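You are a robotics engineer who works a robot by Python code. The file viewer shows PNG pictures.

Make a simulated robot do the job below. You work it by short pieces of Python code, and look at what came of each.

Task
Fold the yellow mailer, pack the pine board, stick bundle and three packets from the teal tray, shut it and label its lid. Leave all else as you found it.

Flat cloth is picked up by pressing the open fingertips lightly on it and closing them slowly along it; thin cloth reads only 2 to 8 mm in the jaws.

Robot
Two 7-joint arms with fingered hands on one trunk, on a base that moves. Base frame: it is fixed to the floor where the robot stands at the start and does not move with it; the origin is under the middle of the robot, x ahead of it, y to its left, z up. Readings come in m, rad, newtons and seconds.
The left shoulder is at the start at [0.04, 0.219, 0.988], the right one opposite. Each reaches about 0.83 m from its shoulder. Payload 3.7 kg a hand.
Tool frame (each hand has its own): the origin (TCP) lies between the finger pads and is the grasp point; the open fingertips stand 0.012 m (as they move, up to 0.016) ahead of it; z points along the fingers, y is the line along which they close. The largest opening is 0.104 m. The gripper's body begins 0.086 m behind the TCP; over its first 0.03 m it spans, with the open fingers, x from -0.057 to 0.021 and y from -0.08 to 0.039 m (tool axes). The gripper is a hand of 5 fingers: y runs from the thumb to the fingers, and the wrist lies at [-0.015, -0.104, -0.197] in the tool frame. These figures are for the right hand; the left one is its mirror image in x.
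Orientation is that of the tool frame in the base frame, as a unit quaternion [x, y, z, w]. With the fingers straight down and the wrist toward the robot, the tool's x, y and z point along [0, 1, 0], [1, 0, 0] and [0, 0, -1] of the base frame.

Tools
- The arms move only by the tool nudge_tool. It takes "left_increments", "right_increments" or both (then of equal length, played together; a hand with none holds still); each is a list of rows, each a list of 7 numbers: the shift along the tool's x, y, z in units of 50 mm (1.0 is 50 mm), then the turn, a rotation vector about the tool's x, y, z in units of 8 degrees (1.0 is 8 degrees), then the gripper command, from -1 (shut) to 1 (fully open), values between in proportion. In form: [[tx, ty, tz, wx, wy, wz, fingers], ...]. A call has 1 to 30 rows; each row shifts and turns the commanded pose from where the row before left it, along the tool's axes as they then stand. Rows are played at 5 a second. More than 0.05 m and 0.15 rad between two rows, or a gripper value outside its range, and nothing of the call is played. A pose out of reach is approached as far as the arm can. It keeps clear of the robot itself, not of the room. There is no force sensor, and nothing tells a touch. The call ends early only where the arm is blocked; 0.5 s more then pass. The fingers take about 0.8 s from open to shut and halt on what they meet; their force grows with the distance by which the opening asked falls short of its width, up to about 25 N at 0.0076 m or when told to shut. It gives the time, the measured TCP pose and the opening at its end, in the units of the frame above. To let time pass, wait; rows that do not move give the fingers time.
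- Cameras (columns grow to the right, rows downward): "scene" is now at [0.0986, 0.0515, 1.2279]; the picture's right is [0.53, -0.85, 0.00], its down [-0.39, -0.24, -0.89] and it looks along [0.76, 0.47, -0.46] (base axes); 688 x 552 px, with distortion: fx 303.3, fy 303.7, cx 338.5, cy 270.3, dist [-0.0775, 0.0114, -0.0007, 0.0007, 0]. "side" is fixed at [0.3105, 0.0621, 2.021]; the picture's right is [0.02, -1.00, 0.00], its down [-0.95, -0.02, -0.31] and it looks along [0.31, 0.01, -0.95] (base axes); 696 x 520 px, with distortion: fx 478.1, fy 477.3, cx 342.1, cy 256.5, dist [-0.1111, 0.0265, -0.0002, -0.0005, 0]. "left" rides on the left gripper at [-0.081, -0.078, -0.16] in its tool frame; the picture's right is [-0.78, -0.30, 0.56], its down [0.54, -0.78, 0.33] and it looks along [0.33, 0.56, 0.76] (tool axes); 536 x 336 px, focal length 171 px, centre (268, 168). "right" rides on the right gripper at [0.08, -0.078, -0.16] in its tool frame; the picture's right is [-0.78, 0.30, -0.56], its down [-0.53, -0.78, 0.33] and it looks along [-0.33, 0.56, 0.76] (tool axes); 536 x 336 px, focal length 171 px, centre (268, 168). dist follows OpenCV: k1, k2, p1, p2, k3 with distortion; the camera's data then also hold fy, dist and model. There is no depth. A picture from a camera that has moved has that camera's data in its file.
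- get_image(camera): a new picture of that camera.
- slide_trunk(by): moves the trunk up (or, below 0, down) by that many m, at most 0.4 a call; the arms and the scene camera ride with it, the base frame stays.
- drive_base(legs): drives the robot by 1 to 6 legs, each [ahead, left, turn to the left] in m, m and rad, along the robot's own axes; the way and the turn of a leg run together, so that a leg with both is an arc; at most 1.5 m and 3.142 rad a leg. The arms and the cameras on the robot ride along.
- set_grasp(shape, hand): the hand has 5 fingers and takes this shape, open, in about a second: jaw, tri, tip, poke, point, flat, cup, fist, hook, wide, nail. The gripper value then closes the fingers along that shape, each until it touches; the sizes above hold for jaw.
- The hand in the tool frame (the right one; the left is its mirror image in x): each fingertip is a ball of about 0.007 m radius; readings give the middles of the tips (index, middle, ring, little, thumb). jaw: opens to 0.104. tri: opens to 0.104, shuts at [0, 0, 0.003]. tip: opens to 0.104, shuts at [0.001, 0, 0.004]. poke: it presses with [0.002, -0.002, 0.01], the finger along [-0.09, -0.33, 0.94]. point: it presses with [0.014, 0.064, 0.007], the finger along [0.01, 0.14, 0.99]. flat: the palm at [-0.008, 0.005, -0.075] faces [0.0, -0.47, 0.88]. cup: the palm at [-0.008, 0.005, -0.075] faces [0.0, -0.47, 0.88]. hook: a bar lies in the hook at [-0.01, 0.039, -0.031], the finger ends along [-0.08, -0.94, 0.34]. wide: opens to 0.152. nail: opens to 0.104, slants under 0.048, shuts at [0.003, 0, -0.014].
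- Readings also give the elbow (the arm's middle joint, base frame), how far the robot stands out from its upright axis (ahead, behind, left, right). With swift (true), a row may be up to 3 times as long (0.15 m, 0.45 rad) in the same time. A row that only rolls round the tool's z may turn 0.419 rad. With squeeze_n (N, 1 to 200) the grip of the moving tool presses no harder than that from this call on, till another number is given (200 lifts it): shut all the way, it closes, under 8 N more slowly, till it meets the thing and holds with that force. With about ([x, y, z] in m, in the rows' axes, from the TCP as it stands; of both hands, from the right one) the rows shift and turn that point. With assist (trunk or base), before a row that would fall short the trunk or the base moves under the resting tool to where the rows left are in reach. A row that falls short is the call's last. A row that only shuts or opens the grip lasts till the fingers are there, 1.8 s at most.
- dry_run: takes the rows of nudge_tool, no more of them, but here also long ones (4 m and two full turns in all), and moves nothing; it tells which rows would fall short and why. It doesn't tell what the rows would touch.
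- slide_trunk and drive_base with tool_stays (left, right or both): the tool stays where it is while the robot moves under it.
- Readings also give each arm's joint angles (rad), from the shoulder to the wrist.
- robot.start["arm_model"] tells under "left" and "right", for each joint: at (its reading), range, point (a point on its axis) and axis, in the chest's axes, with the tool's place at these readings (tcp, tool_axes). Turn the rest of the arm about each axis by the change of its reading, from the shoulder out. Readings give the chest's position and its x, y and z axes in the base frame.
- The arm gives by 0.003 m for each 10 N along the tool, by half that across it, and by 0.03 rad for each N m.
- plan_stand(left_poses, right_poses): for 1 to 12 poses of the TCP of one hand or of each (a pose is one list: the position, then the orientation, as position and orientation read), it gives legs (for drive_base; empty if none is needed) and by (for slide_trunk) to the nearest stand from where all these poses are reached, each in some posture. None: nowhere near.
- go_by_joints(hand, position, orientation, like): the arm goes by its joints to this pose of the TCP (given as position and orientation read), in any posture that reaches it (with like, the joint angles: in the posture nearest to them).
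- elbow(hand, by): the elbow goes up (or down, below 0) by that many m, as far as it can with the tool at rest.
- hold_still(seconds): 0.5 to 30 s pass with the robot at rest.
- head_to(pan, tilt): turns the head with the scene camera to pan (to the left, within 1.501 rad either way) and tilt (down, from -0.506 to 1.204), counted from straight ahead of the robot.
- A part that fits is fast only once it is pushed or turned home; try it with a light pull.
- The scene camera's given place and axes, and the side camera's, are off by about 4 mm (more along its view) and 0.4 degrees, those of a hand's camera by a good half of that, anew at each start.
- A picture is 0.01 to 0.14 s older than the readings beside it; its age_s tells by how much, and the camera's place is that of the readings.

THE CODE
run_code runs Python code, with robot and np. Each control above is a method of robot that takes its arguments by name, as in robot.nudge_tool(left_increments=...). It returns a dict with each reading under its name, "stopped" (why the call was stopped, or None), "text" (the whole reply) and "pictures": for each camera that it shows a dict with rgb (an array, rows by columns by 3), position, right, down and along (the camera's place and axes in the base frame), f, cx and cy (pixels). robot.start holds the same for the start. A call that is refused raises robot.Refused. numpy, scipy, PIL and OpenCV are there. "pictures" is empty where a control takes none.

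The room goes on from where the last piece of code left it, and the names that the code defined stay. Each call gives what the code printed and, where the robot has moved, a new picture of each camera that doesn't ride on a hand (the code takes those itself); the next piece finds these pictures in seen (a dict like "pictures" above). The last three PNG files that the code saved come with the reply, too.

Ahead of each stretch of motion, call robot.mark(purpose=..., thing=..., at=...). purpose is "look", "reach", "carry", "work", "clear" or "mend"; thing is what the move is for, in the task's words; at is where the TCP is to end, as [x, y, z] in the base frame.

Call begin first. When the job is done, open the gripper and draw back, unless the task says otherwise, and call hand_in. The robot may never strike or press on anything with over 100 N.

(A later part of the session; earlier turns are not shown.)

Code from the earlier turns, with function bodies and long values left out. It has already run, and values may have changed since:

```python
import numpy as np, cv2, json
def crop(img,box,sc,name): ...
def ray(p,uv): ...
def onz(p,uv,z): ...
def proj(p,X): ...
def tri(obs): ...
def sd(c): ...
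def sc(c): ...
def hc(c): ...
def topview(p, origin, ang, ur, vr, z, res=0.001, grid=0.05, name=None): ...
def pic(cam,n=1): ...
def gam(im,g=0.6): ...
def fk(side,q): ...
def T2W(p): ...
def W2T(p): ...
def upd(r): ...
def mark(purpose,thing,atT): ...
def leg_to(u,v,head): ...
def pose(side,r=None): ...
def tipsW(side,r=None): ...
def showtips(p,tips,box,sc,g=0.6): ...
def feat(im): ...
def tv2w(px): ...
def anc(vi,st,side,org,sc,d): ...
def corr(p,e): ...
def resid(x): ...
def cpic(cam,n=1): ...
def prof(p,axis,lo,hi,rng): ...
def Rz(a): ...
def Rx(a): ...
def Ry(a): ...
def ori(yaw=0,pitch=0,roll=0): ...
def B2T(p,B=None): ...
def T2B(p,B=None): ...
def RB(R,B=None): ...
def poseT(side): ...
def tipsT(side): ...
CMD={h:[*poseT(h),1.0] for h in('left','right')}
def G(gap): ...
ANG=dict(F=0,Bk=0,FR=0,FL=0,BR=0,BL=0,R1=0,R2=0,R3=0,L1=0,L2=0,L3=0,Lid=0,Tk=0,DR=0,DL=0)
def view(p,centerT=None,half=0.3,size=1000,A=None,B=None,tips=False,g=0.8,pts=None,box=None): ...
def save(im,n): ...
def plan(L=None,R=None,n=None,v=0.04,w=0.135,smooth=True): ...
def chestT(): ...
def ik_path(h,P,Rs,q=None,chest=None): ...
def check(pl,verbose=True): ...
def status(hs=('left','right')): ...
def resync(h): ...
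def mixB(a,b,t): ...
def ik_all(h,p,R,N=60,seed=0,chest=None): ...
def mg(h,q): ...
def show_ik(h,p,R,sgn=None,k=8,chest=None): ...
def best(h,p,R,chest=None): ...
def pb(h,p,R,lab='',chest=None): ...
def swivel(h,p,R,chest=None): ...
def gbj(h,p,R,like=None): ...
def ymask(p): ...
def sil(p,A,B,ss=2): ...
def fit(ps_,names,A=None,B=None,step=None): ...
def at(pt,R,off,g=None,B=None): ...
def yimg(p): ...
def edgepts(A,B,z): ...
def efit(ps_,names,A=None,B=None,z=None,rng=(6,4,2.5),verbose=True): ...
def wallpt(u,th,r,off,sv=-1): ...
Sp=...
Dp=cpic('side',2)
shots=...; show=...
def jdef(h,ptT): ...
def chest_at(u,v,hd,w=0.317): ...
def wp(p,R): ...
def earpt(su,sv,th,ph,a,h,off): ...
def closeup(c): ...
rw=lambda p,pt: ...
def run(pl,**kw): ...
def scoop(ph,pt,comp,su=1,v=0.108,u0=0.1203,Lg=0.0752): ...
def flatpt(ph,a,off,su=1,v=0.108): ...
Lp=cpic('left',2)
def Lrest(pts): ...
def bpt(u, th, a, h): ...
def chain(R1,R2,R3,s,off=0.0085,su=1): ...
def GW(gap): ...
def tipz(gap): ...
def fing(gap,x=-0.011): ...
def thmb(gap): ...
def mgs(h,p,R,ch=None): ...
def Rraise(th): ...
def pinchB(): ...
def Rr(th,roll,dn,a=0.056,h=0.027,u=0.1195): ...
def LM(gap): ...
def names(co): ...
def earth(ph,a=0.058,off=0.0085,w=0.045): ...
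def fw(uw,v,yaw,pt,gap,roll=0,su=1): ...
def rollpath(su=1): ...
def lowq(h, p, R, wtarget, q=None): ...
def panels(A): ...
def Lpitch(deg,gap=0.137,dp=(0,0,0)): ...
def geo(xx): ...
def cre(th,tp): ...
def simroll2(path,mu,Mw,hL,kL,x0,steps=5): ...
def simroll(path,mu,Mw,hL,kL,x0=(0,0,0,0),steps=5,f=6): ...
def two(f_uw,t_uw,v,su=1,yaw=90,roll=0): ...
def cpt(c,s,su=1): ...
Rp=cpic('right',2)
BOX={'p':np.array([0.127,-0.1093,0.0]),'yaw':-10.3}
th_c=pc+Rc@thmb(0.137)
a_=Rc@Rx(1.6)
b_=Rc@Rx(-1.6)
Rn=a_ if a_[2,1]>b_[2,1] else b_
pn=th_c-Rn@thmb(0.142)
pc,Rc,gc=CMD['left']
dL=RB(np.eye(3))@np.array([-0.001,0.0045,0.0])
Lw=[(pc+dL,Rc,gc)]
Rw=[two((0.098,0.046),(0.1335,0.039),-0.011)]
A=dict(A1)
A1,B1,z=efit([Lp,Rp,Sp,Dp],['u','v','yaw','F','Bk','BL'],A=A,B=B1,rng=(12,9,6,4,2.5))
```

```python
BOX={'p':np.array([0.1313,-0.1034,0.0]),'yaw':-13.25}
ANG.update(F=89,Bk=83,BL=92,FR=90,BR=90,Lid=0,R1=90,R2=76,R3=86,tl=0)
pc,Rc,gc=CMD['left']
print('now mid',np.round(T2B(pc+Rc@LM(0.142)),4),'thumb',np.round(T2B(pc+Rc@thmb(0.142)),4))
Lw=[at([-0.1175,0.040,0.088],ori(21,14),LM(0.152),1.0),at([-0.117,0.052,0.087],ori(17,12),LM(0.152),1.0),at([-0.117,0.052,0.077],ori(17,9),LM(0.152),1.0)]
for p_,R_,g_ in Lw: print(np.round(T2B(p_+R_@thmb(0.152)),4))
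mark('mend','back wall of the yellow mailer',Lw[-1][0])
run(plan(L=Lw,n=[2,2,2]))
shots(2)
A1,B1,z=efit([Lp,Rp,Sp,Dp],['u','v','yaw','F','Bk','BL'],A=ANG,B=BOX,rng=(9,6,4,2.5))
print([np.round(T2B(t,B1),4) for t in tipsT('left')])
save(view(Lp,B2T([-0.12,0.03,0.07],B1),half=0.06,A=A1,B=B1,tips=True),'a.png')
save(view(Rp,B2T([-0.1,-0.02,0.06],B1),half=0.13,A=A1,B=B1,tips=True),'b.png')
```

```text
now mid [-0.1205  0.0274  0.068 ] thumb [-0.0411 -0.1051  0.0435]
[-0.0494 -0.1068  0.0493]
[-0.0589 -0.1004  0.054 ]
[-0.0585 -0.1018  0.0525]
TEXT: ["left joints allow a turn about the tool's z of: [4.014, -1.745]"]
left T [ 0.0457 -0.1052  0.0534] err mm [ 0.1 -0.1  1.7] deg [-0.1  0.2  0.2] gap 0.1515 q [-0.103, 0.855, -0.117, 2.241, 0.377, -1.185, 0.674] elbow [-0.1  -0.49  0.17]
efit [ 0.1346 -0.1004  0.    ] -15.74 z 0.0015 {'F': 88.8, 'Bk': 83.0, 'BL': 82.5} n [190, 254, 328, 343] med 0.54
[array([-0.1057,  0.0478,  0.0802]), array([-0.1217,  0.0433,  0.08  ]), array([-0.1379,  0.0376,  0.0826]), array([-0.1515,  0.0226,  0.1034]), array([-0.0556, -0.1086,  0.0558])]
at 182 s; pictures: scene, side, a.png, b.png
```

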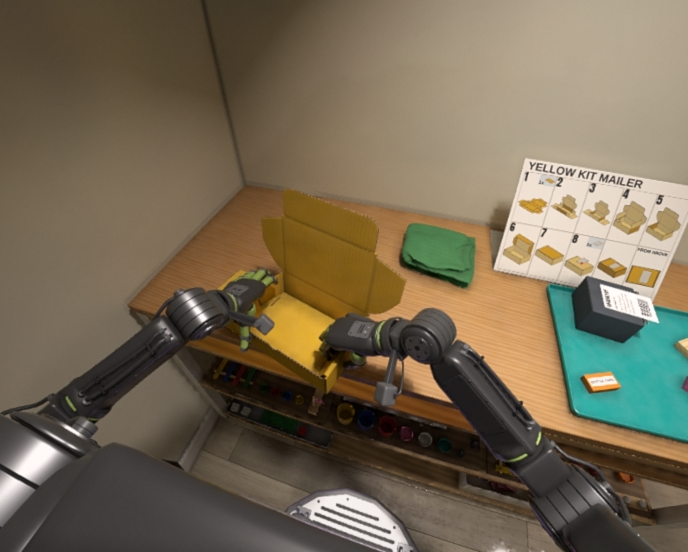

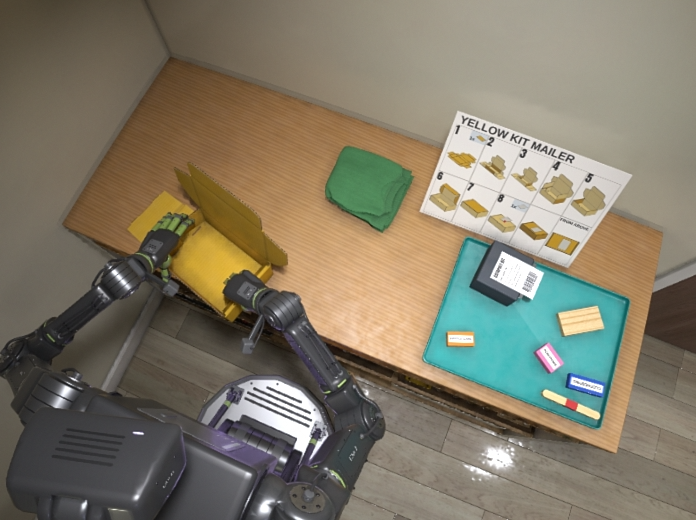

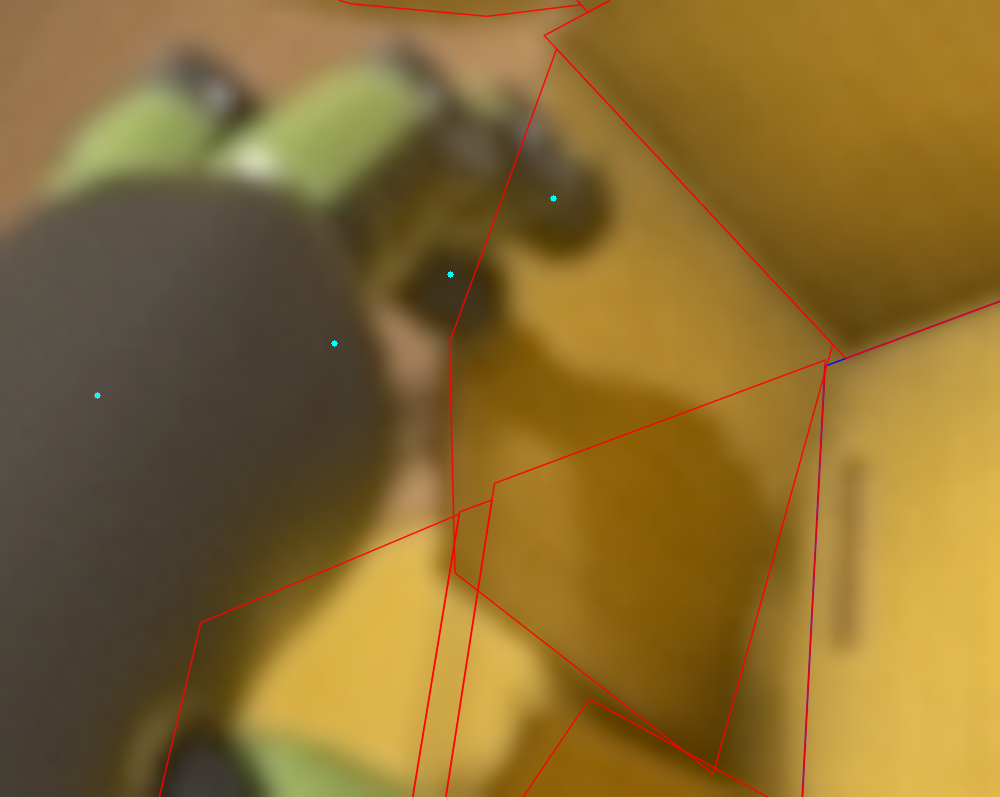

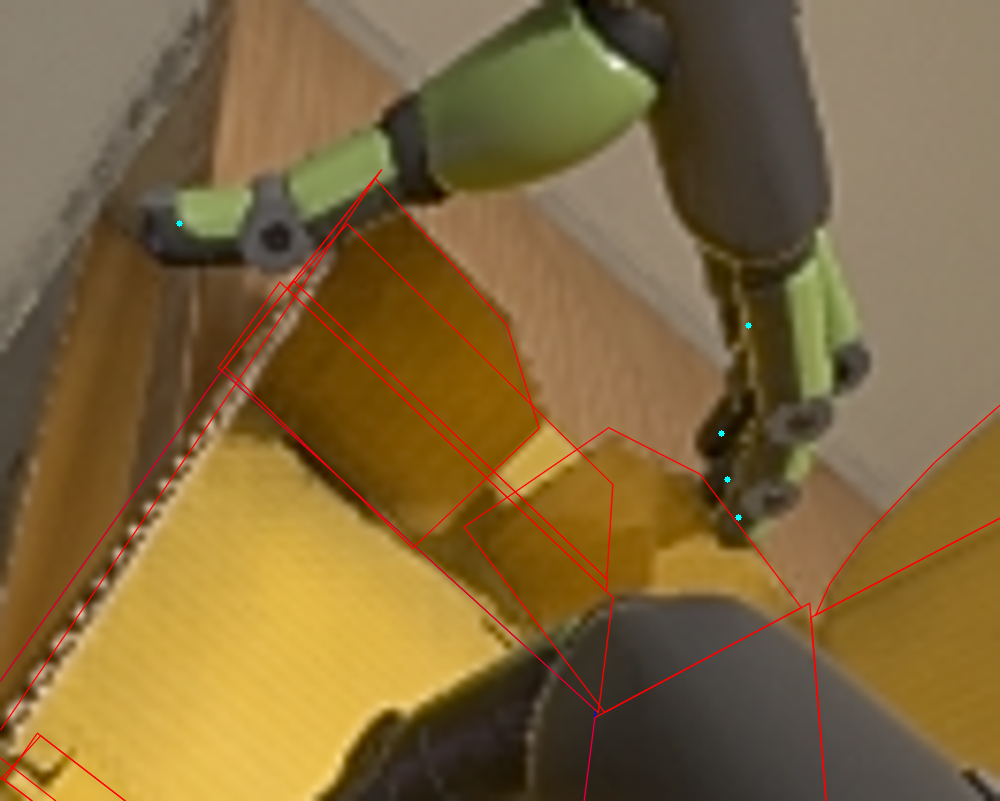

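```python
BOX={'p':np.array([0.1346,-0.1004,0.0]),'yaw':-15.74}
Lw=[at([-0.123,0.047,0.086],ori(19,6),LM(0.152),1.0),at([-0.124,0.053,0.084],ori(18,4),LM(0.152),1.0),at([-0.1235,0.050,0.076],ori(18,3),LM(0.152),1.0),at([-0.122,0.044,0.069],ori(18,2),LM(0.152),1.0)]
for p_,R_,g_ in Lw: print(np.round(T2B(p_+R_@thmb(0.152)),4))
run(plan(L=Lw,n=[1,1,1,2]))
shots(2)
A=dict(ANG); A.update(Bk=88,BL=85)
A1,B1,z=efit([Lp,Rp,Sp,Dp],['u','v','yaw','F','Bk','BL'],A=A,B=BOX,rng=(12,9,6,4,2.5))
print([np.round(T2B(t,B1),4) for t in tipsT('left')]);print([np.round(T2B(t,B1),4) for t in tipsT('right')])
save(view(Lp,B2T([-0.12,0.03,0.07],B1),half=0.06,A=A1,B=B1,tips=True),'a.png')
save(view(Lp,B2T([0.09,0.0,0.02],B1),half=0.1,A=A1,B=B1,tips=True,g=0.55),'b.png')
```

```text
[-0.0588 -0.1057  0.0701]
[-0.0623 -0.1012  0.0739]
[-0.0618 -0.1043  0.0688]
[-0.0603 -0.1104  0.0647]
TEXT: ["left joints allow a turn about the tool's z of: [3.84, -1.571]"]
left T [ 0.0404 -0.1071  0.0589] err mm [-3.  -0.1  5.3] deg [1.1 0.2 0.3] gap 0.1515 q [-0.01, 0.899, -0.138, 2.206, 0.525, -1.278, 0.63] elbow [-0.11 -0.47  0.18]
efit [ 0.1352 -0.1004  0.    ] -15.93 z 0.0015 {'F': 88.2, 'Bk': 87.0, 'BL': 78.6} n [165, 329, 360, 401] med 0.86
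[array([-0.1099,  0.0467,  0.0775]), array([-0.127 ,  0.0464,  0.0798]), array([-0.1424,  0.0374,  0.0798]), array([-0.157 ,  0.0247,  0.1015]), array([-0.0628, -0.1122,  0.0691])]
[array([ 0.0941, -0.0281,  0.0461]), array([ 0.0943, -0.0111,  0.0454]), array([0.092 , 0.0042, 0.0505]), array([0.097 , 0.0217, 0.0606]), array([ 0.1313, -0.0181,  0.0394])]
at 184 s; pictures: scene, side, a.png, b.png
```

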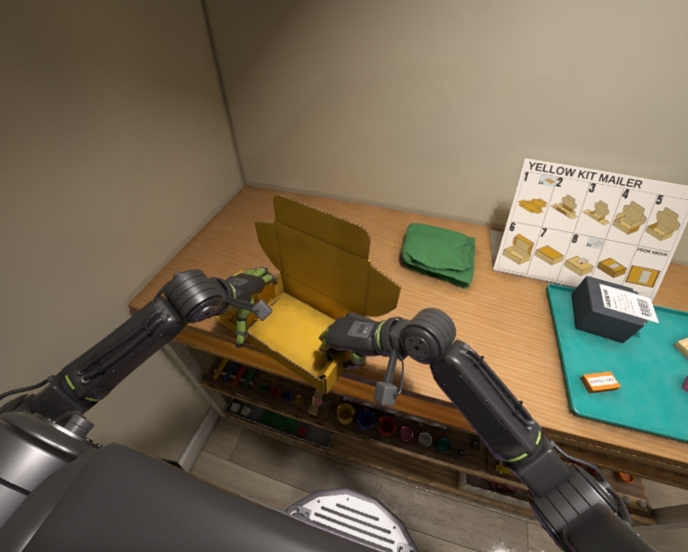

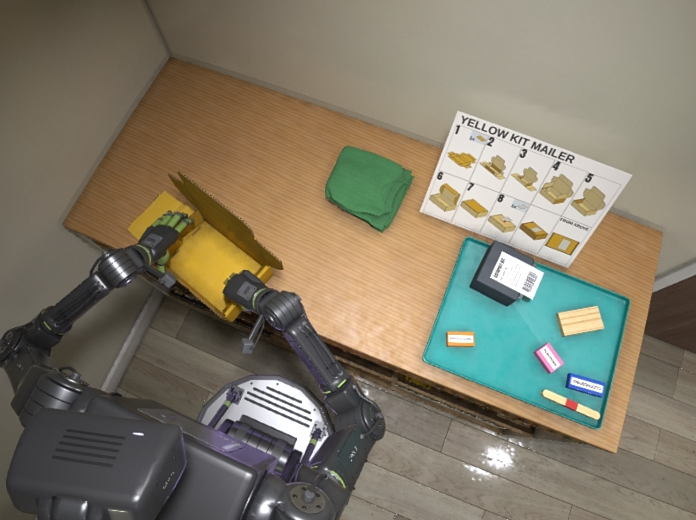

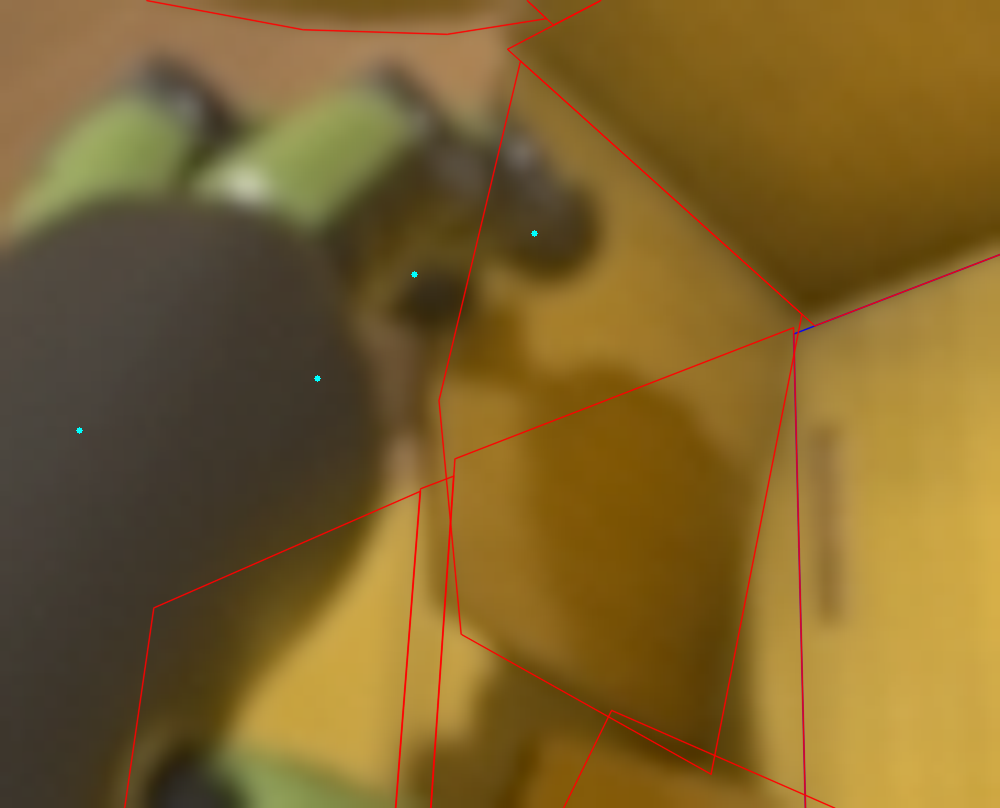

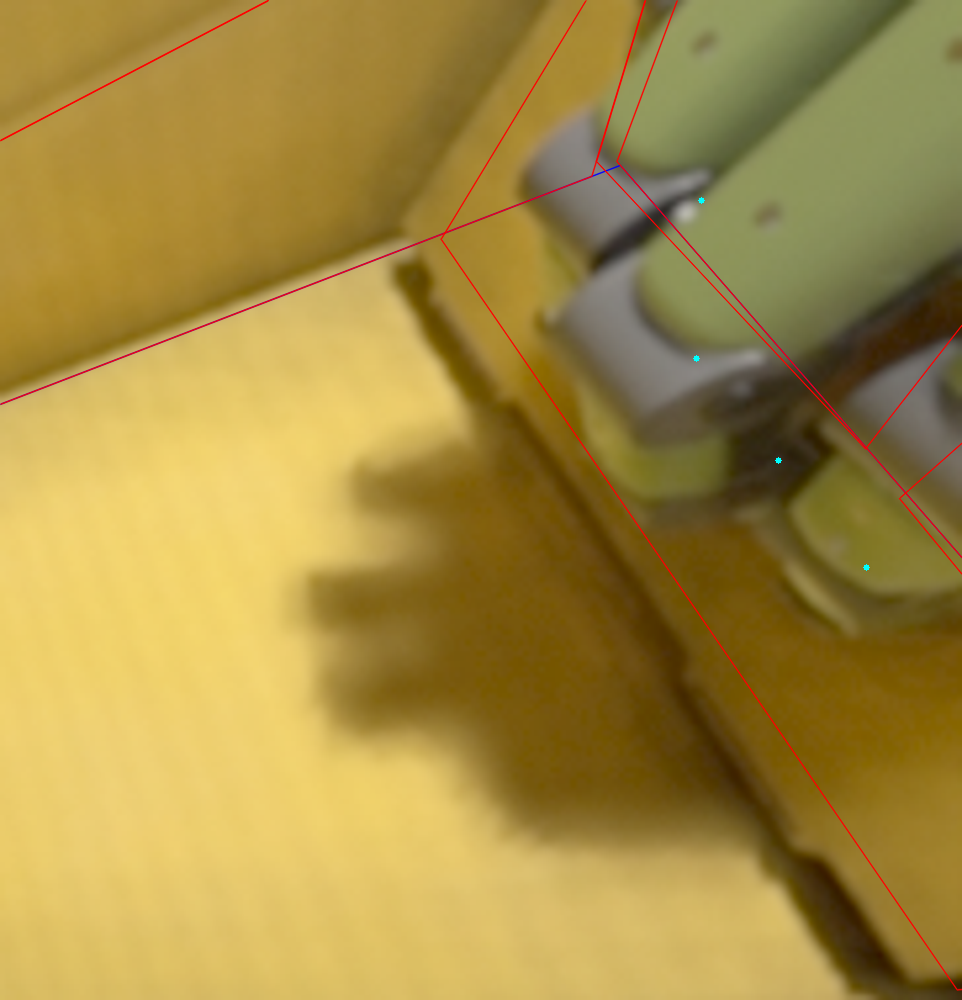

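```python
BOX={'p':np.array([0.1352,-0.1004,0.0]),'yaw':-15.9}
Lw=[at([-0.1215,0.0395,0.066],ori(18,1.5),LM(0.152),1.0)]*2
Rw=[two((0.101,0.043),(0.1335,0.038),-0.011),two((0.108,0.040),(0.1325,0.036),-0.011)]
mark('work','right inner wall of the yellow mailer',Rw[-1][0])
run(plan(L=Lw,R=Rw,n=[2,1]))
pc,Rc,gc=CMD['right']
run(plan(R=[(pc,Rc,-1.0)],n=[1]),squeeze_n=14)
shots(2)
A=dict(A1); A.update(Bk=89,R2=85,R3=95)
A1,B1,z=efit([Lp,Rp,Sp,Dp],['u','v','yaw','F','Bk'],A=A,B=BOX,rng=(9,6,4,2.5))
print([np.round(T2B(t,B1),4) for t in tipsT('left')]);print([np.round(T2B(t,B1),4) for t in tipsT('right')])
Lp=cpic('left',4)
save(view(Lp,B2T([0.11,0.0,0.01],B1),half=0.085,A=None,B=B1,tips=False,g=0.5),'a.png')
save(view(Lp,B2T([0.11,0.0,0.01],B1),half=0.085,A=A1,B=B1,tips=True,g=0.5),'b.png')
save(view(Rp,B2T([0.11,-0.05,0.05],B1),half=0.06,A=None,B=B1,tips=True),'c.png')
```

```text
TEXT: ["left joints allow a turn about the tool's z of: [3.84, -1.571]", "right joints allow a turn about the tool's z of: [1.047, -3.142]"]
left T [ 0.0404 -0.1106  0.0585] err mm [-2.8  0.7  7.2] deg [1.5 0.2 0.5] gap 0.1515 q [-0.028, 0.901, -0.129, 2.217, 0.52, -1.276, 0.637] elbow [-0.11 -0.47  0.18]
right T [ 0.2466 -0.1551  0.0406] err mm [ 1.  -0.3 -2.4] deg [ 0.4 -0.3  0. ] gap 0.0163 q [0.513, 0.19, -0.915, 1.866, 0.733, -1.203, -0.22] elbow [ 0.62 -0.32  0.11]
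TEXT: ["right joints allow a turn about the tool's z of: [1.047, -3.142]"]
right T [ 0.2473 -0.1545  0.0418] err mm [ 1.7  0.2 -1.2] deg [ 0.1 -0.1  0.1] gap 0.0136 q [0.517, 0.188, -0.913, 1.864, 0.738, -1.204, -0.222] elbow [ 0.62 -0.32  0.12]
efit [ 0.1339 -0.1005  0.    ] -16.04 z 0.0015 {'F': 86.7, 'Bk': 91.2} n [263, 291, 353, 419] med 0.74
[array([-0.1081,  0.0436,  0.077 ]), array([-0.1238,  0.0393,  0.0767]), array([-0.1406,  0.0342,  0.0793]), array([-0.1552,  0.0215,  0.1009]), array([-0.0604, -0.1151,  0.0688])]
[array([ 0.112 , -0.0261,  0.0407]), array([ 0.1105, -0.0092,  0.0407]), array([0.1099, 0.0066, 0.0443]), array([0.113 , 0.0223, 0.0557]), array([ 0.1306, -0.021 ,  0.0409])]
at 186 s; pictures: scene, side, a.png, b.png, c.png
```

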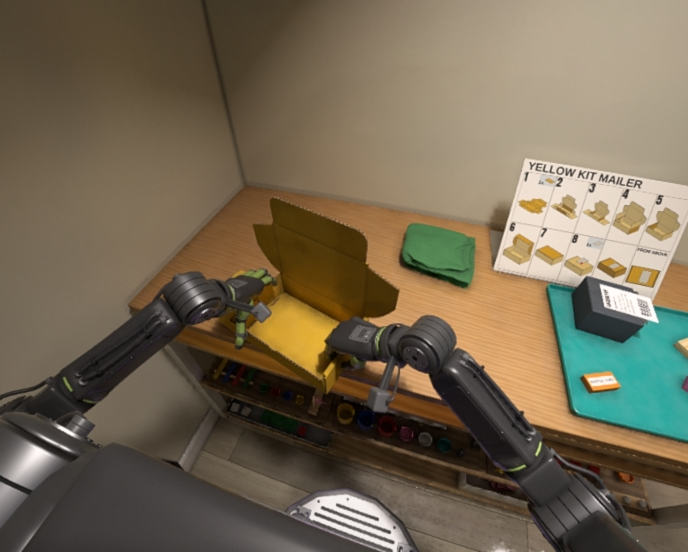

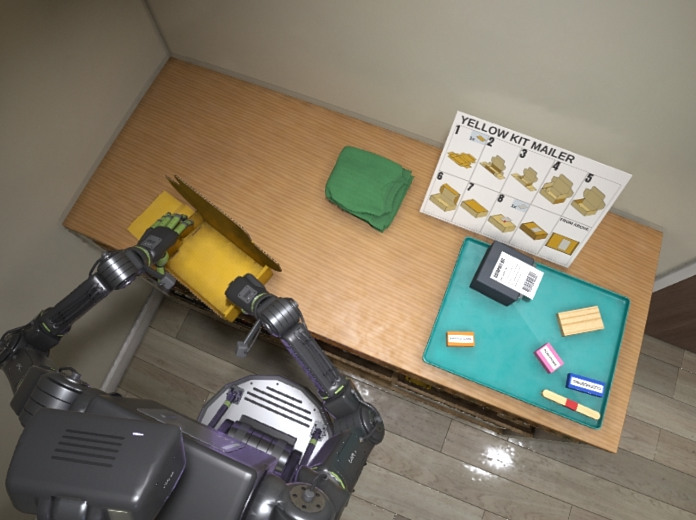

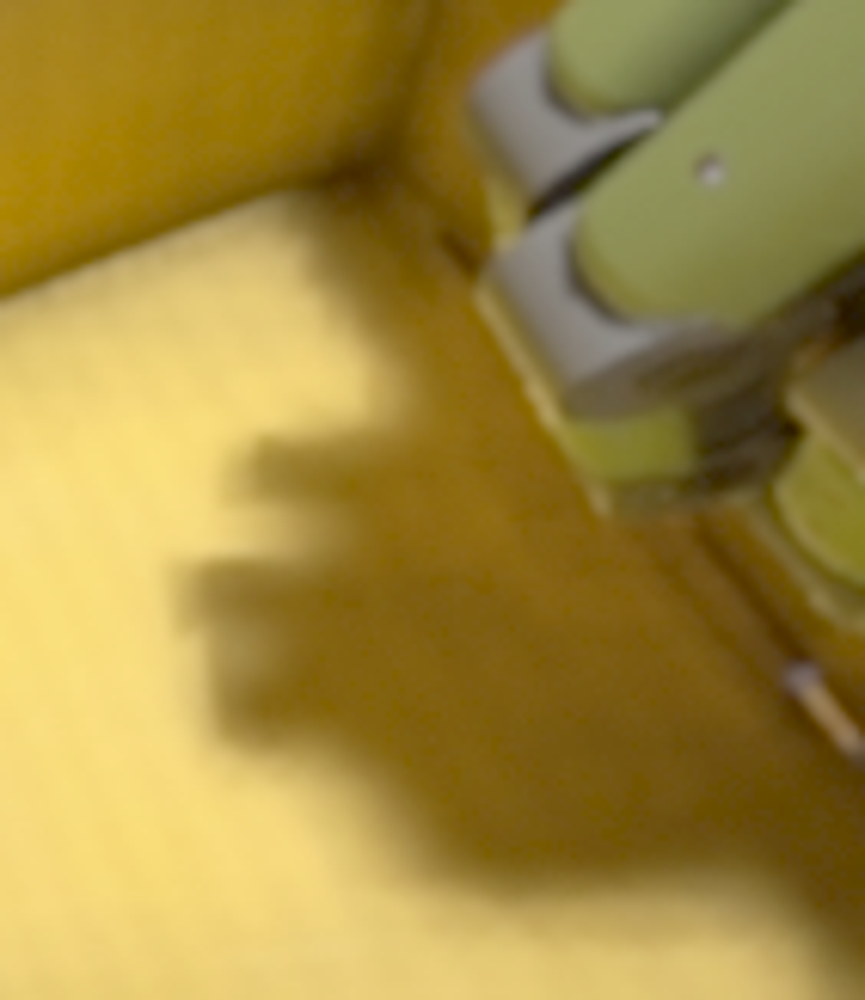

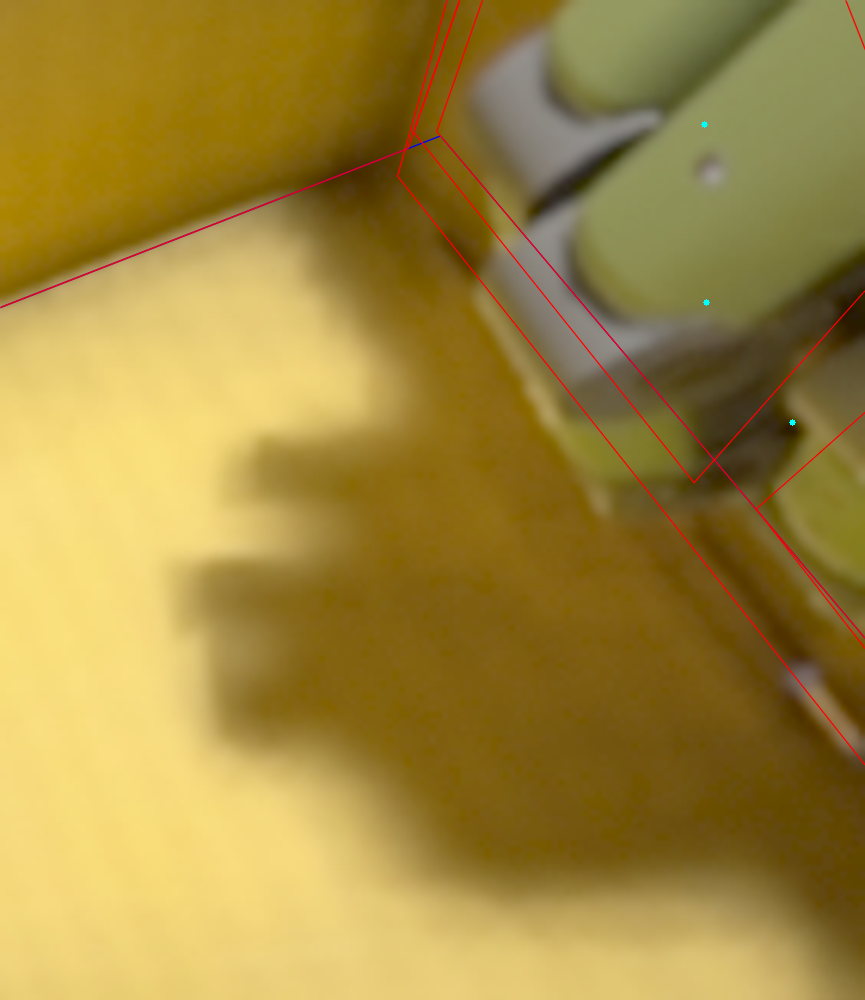

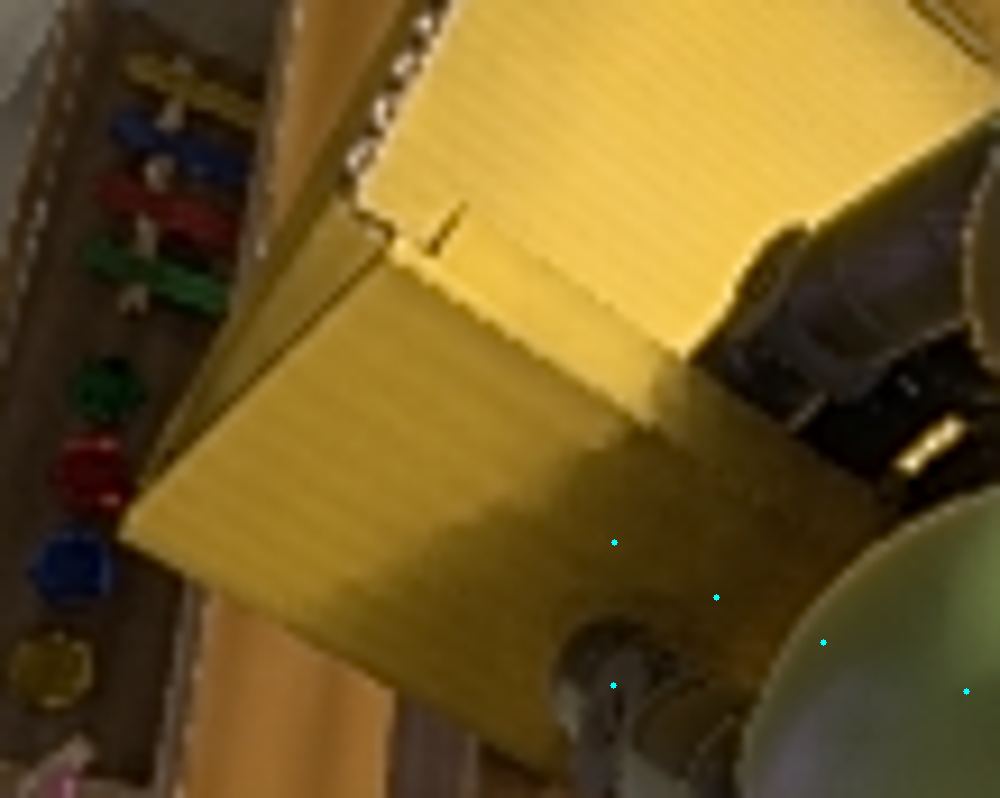

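```python
BOX={'p':np.array([0.1341,-0.1005,0.0]),'yaw':-16.0}
Rw=[two((0.101,0.044),(0.1335,0.039),-0.007)]*2
Lw=[at([-0.1215,0.0395,0.066],ori(19,4),LM(0.152),1.0),at([-0.1215,0.040,0.066],ori(20,6),LM(0.140),GW(0.140))]
print(np.round(T2B(Lw[1][0]+Lw[1][1]@thmb(0.14)),4))
run(plan(L=Lw,R=Rw,n=[2,1]))
shots(2)
A=dict(A1); A.update(F=89,R2=76,R3=86)
A1,B1,z=efit([Lp,Rp,Sp,Dp],['u','v','yaw','F','Bk'],A=A,B=BOX,rng=(9,6,4,2.5))
print([np.round(T2B(t,B1),4) for t in tipsT('left')]);print([np.round(T2B(t,B1),4) for t in tipsT('right')])
save(view(Rp,B2T([0.11,-0.05,0.05],B1),half=0.06,A=None,B=B1,tips=True),'a.png')
save(view(Rp,B2T([-0.1,-0.02,0.06],B1),half=0.13,A=A1,B=B1,tips=True),'b.png')
```

```text
[-0.0587 -0.1003  0.0514]
TEXT: ["left joints allow a turn about the tool's z of: [3.84, -1.571]", "right joints allow a turn about the tool's z of: [1.047, -3.142]"]
left T [ 0.0437 -0.1034  0.0555] err mm [-0.9 -0.1  5.1] deg [0.8 0.  0.1] gap 0.1452 q [-0.059, 0.866, -0.127, 2.22, 0.426, -1.223, 0.665] elbow [-0.1  -0.48  0.17]
right T [ 0.2457 -0.1508  0.0458] err mm [ 3.  -0.4 -1.5] deg [ 0.3  0.1 -0.2] gap 0.0204 q [0.531, 0.176, -0.911, 1.854, 0.735, -1.218, -0.208] elbow [ 0.61 -0.32  0.12]
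efit [ 0.1355 -0.0983  0.    ] -15.64 z 0.0015 {'F': 86.2, 'Bk': 92.0} n [199, 282, 298, 346] med 0.86
[array([-0.1061,  0.0409,  0.0725]), array([-0.1238,  0.0437,  0.078 ]), array([-0.1375,  0.0289,  0.0724]), array([-0.1502,  0.0179,  0.0929]), array([-0.0606, -0.1027,  0.0565])]
[array([ 0.1034, -0.0257,  0.0453]), array([ 0.1039, -0.0109,  0.0449]), array([0.1038, 0.0066, 0.0492]), array([0.1059, 0.021 , 0.0601]), array([ 0.1306, -0.022 ,  0.0429])]
at 188 s; pictures: scene, side, a.png, b.png
```

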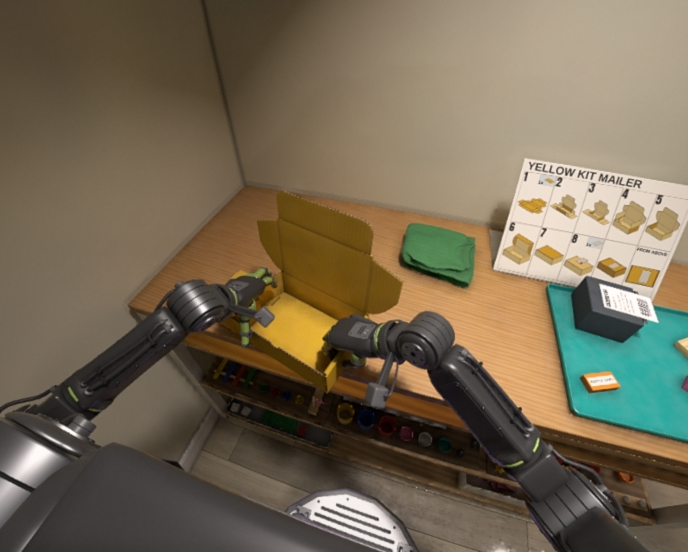

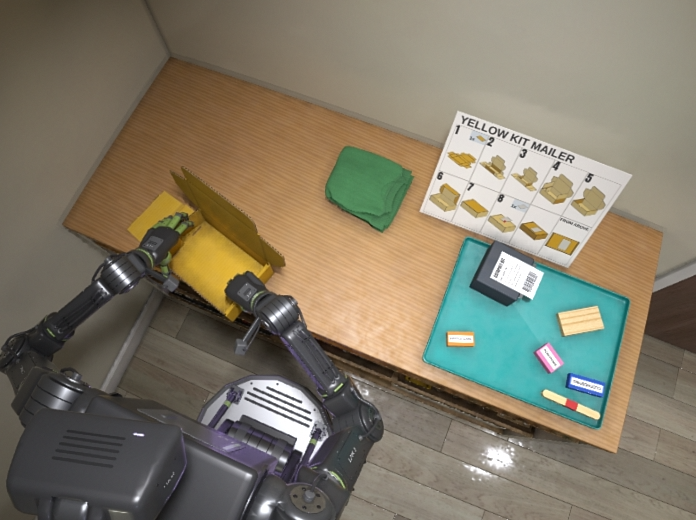

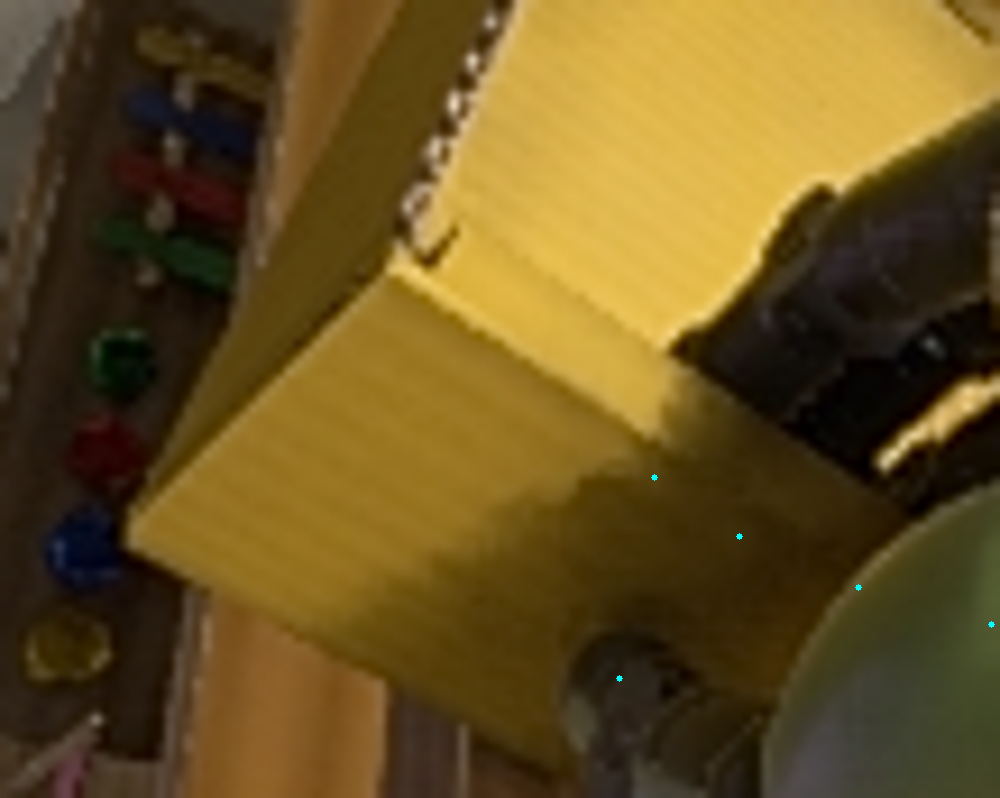

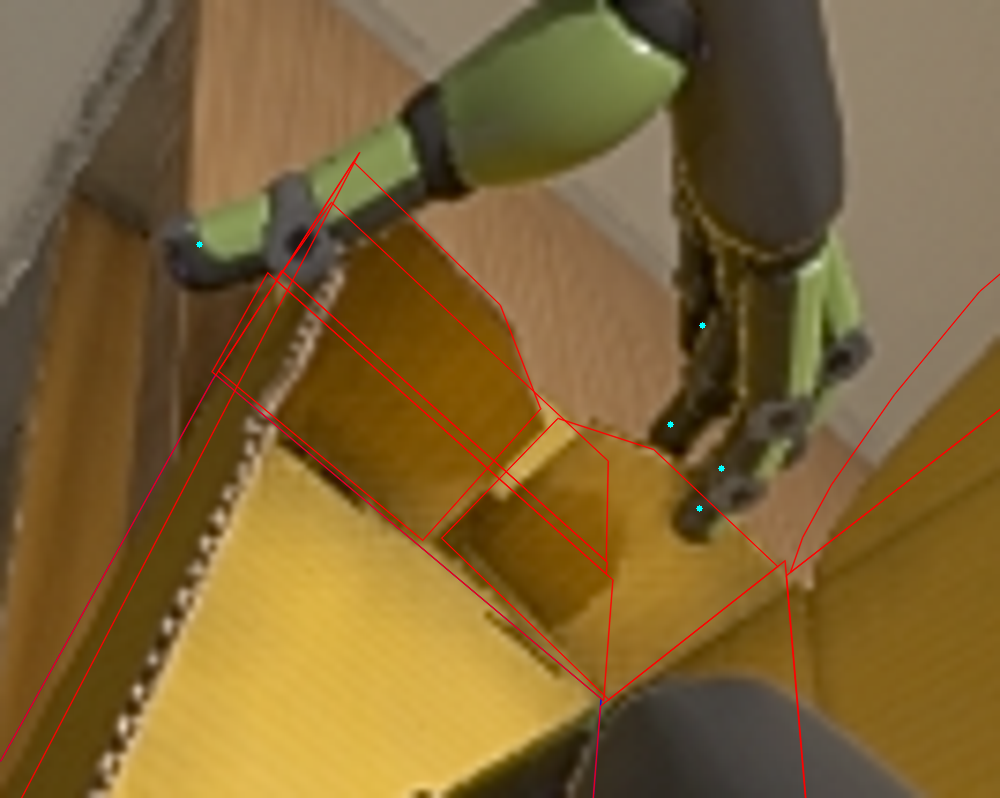

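```python
A=dict(A1); A.update(F=91,Bk=86,BL=80)
A1,B1,z=efit([Lp,Rp,Sp,Dp],['u','v','yaw','F','Bk','BL'],A=A,B=BOX,rng=(6,4,2.5))
print([np.round(T2B(t,B1),4) for t in tipsT('left')])
save(view(Lp,B2T([-0.12,0.03,0.07],B1),half=0.06,A=A1,B=B1,tips=True),'a.png')
save(view(Rp,B2T([-0.1,-0.02,0.06],B1),half=0.13,A=A1,B=B1,tips=True),'b.png')
```

```text
efit [ 0.1347 -0.0981  0.    ] -15.24 z 0.0015 {'F': 89.8, 'Bk': 86.7, 'BL': 81.9} n [219, 310, 350, 393] med 0.71
[array([-0.1051,  0.0416,  0.0725]), array([-0.1227,  0.0445,  0.078 ]), array([-0.1365,  0.0298,  0.0724]), array([-0.1492,  0.0189,  0.0929]), array([-0.0606, -0.1023,  0.0565])]
at 188 s; pictures: a.png, b.png
```

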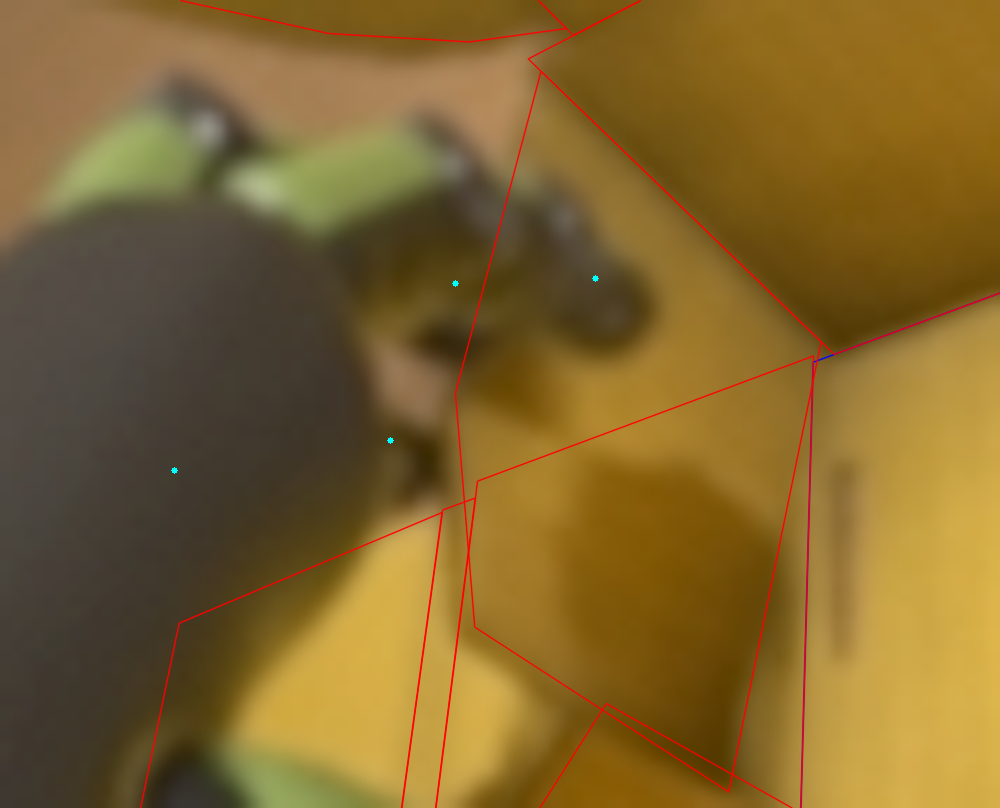

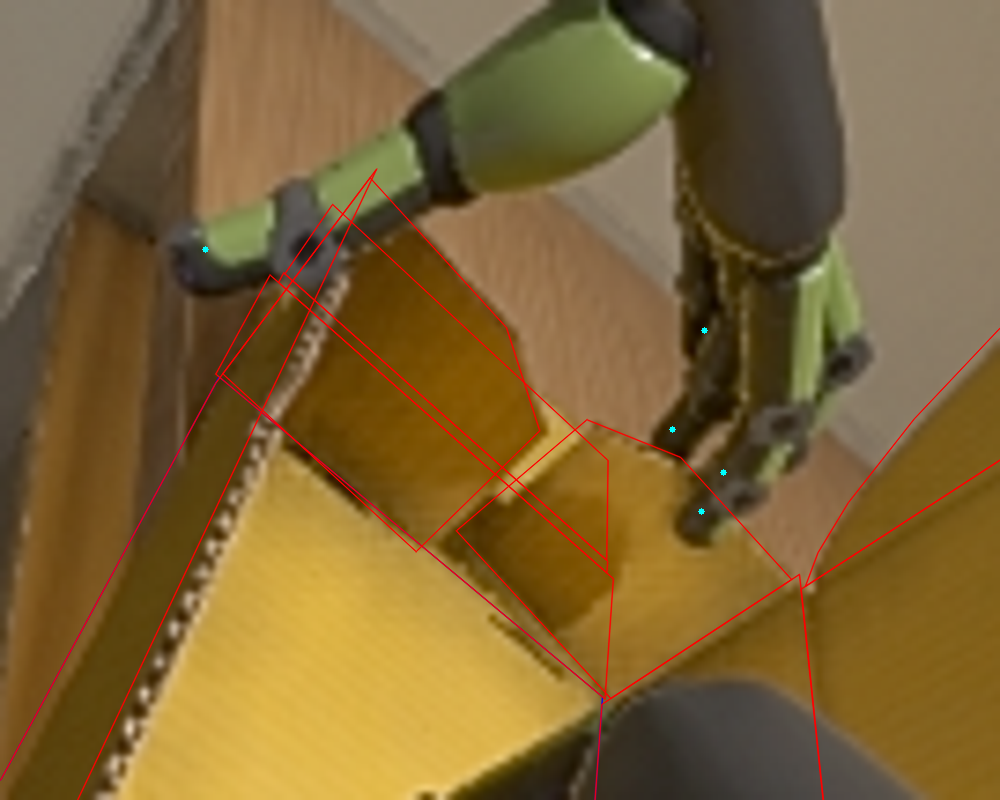

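```python
import inspect
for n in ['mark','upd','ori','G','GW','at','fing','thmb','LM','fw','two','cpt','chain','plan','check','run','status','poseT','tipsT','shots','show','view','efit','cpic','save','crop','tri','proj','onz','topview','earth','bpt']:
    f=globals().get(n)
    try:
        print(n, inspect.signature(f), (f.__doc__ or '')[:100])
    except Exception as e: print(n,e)
print(A1,B1,BOX)
status()
```

```text
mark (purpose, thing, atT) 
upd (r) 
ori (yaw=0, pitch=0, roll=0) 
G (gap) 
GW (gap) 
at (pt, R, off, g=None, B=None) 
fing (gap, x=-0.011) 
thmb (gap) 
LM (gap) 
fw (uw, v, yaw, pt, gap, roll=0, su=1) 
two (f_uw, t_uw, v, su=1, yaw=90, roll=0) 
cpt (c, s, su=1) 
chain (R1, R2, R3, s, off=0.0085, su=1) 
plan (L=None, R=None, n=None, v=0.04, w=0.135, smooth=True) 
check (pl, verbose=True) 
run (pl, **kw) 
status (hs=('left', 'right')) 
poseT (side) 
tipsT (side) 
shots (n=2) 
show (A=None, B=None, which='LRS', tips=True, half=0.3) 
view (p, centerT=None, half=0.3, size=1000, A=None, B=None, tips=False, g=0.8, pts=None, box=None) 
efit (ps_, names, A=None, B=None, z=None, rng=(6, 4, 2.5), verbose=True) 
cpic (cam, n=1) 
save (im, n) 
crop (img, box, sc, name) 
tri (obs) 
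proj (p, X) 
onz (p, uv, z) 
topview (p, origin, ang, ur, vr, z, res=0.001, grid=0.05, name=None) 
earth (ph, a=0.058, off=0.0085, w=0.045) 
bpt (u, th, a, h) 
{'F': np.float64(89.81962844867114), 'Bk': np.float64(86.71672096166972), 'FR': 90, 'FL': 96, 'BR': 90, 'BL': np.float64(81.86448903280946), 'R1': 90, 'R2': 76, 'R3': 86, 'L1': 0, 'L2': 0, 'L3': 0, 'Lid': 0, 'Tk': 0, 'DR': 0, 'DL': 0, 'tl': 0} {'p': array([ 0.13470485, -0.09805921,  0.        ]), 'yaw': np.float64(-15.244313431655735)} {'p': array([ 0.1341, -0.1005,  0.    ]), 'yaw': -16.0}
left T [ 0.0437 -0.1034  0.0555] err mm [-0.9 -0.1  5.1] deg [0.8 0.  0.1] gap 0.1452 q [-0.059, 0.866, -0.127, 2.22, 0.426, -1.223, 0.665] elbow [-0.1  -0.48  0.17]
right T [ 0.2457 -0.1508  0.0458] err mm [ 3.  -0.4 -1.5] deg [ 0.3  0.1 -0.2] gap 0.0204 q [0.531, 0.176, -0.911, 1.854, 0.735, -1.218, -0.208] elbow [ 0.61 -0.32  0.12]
at 188 s; pictures: none, as the robot has not moved
```

```python
BOX=dict(B1); ANG.update(A1) if isinstance(ANG,dict) else None
shots(2)
show(A1,B1,'LRS')
```

```text
at 188 s; pictures: a.png, b.png, c.png
```

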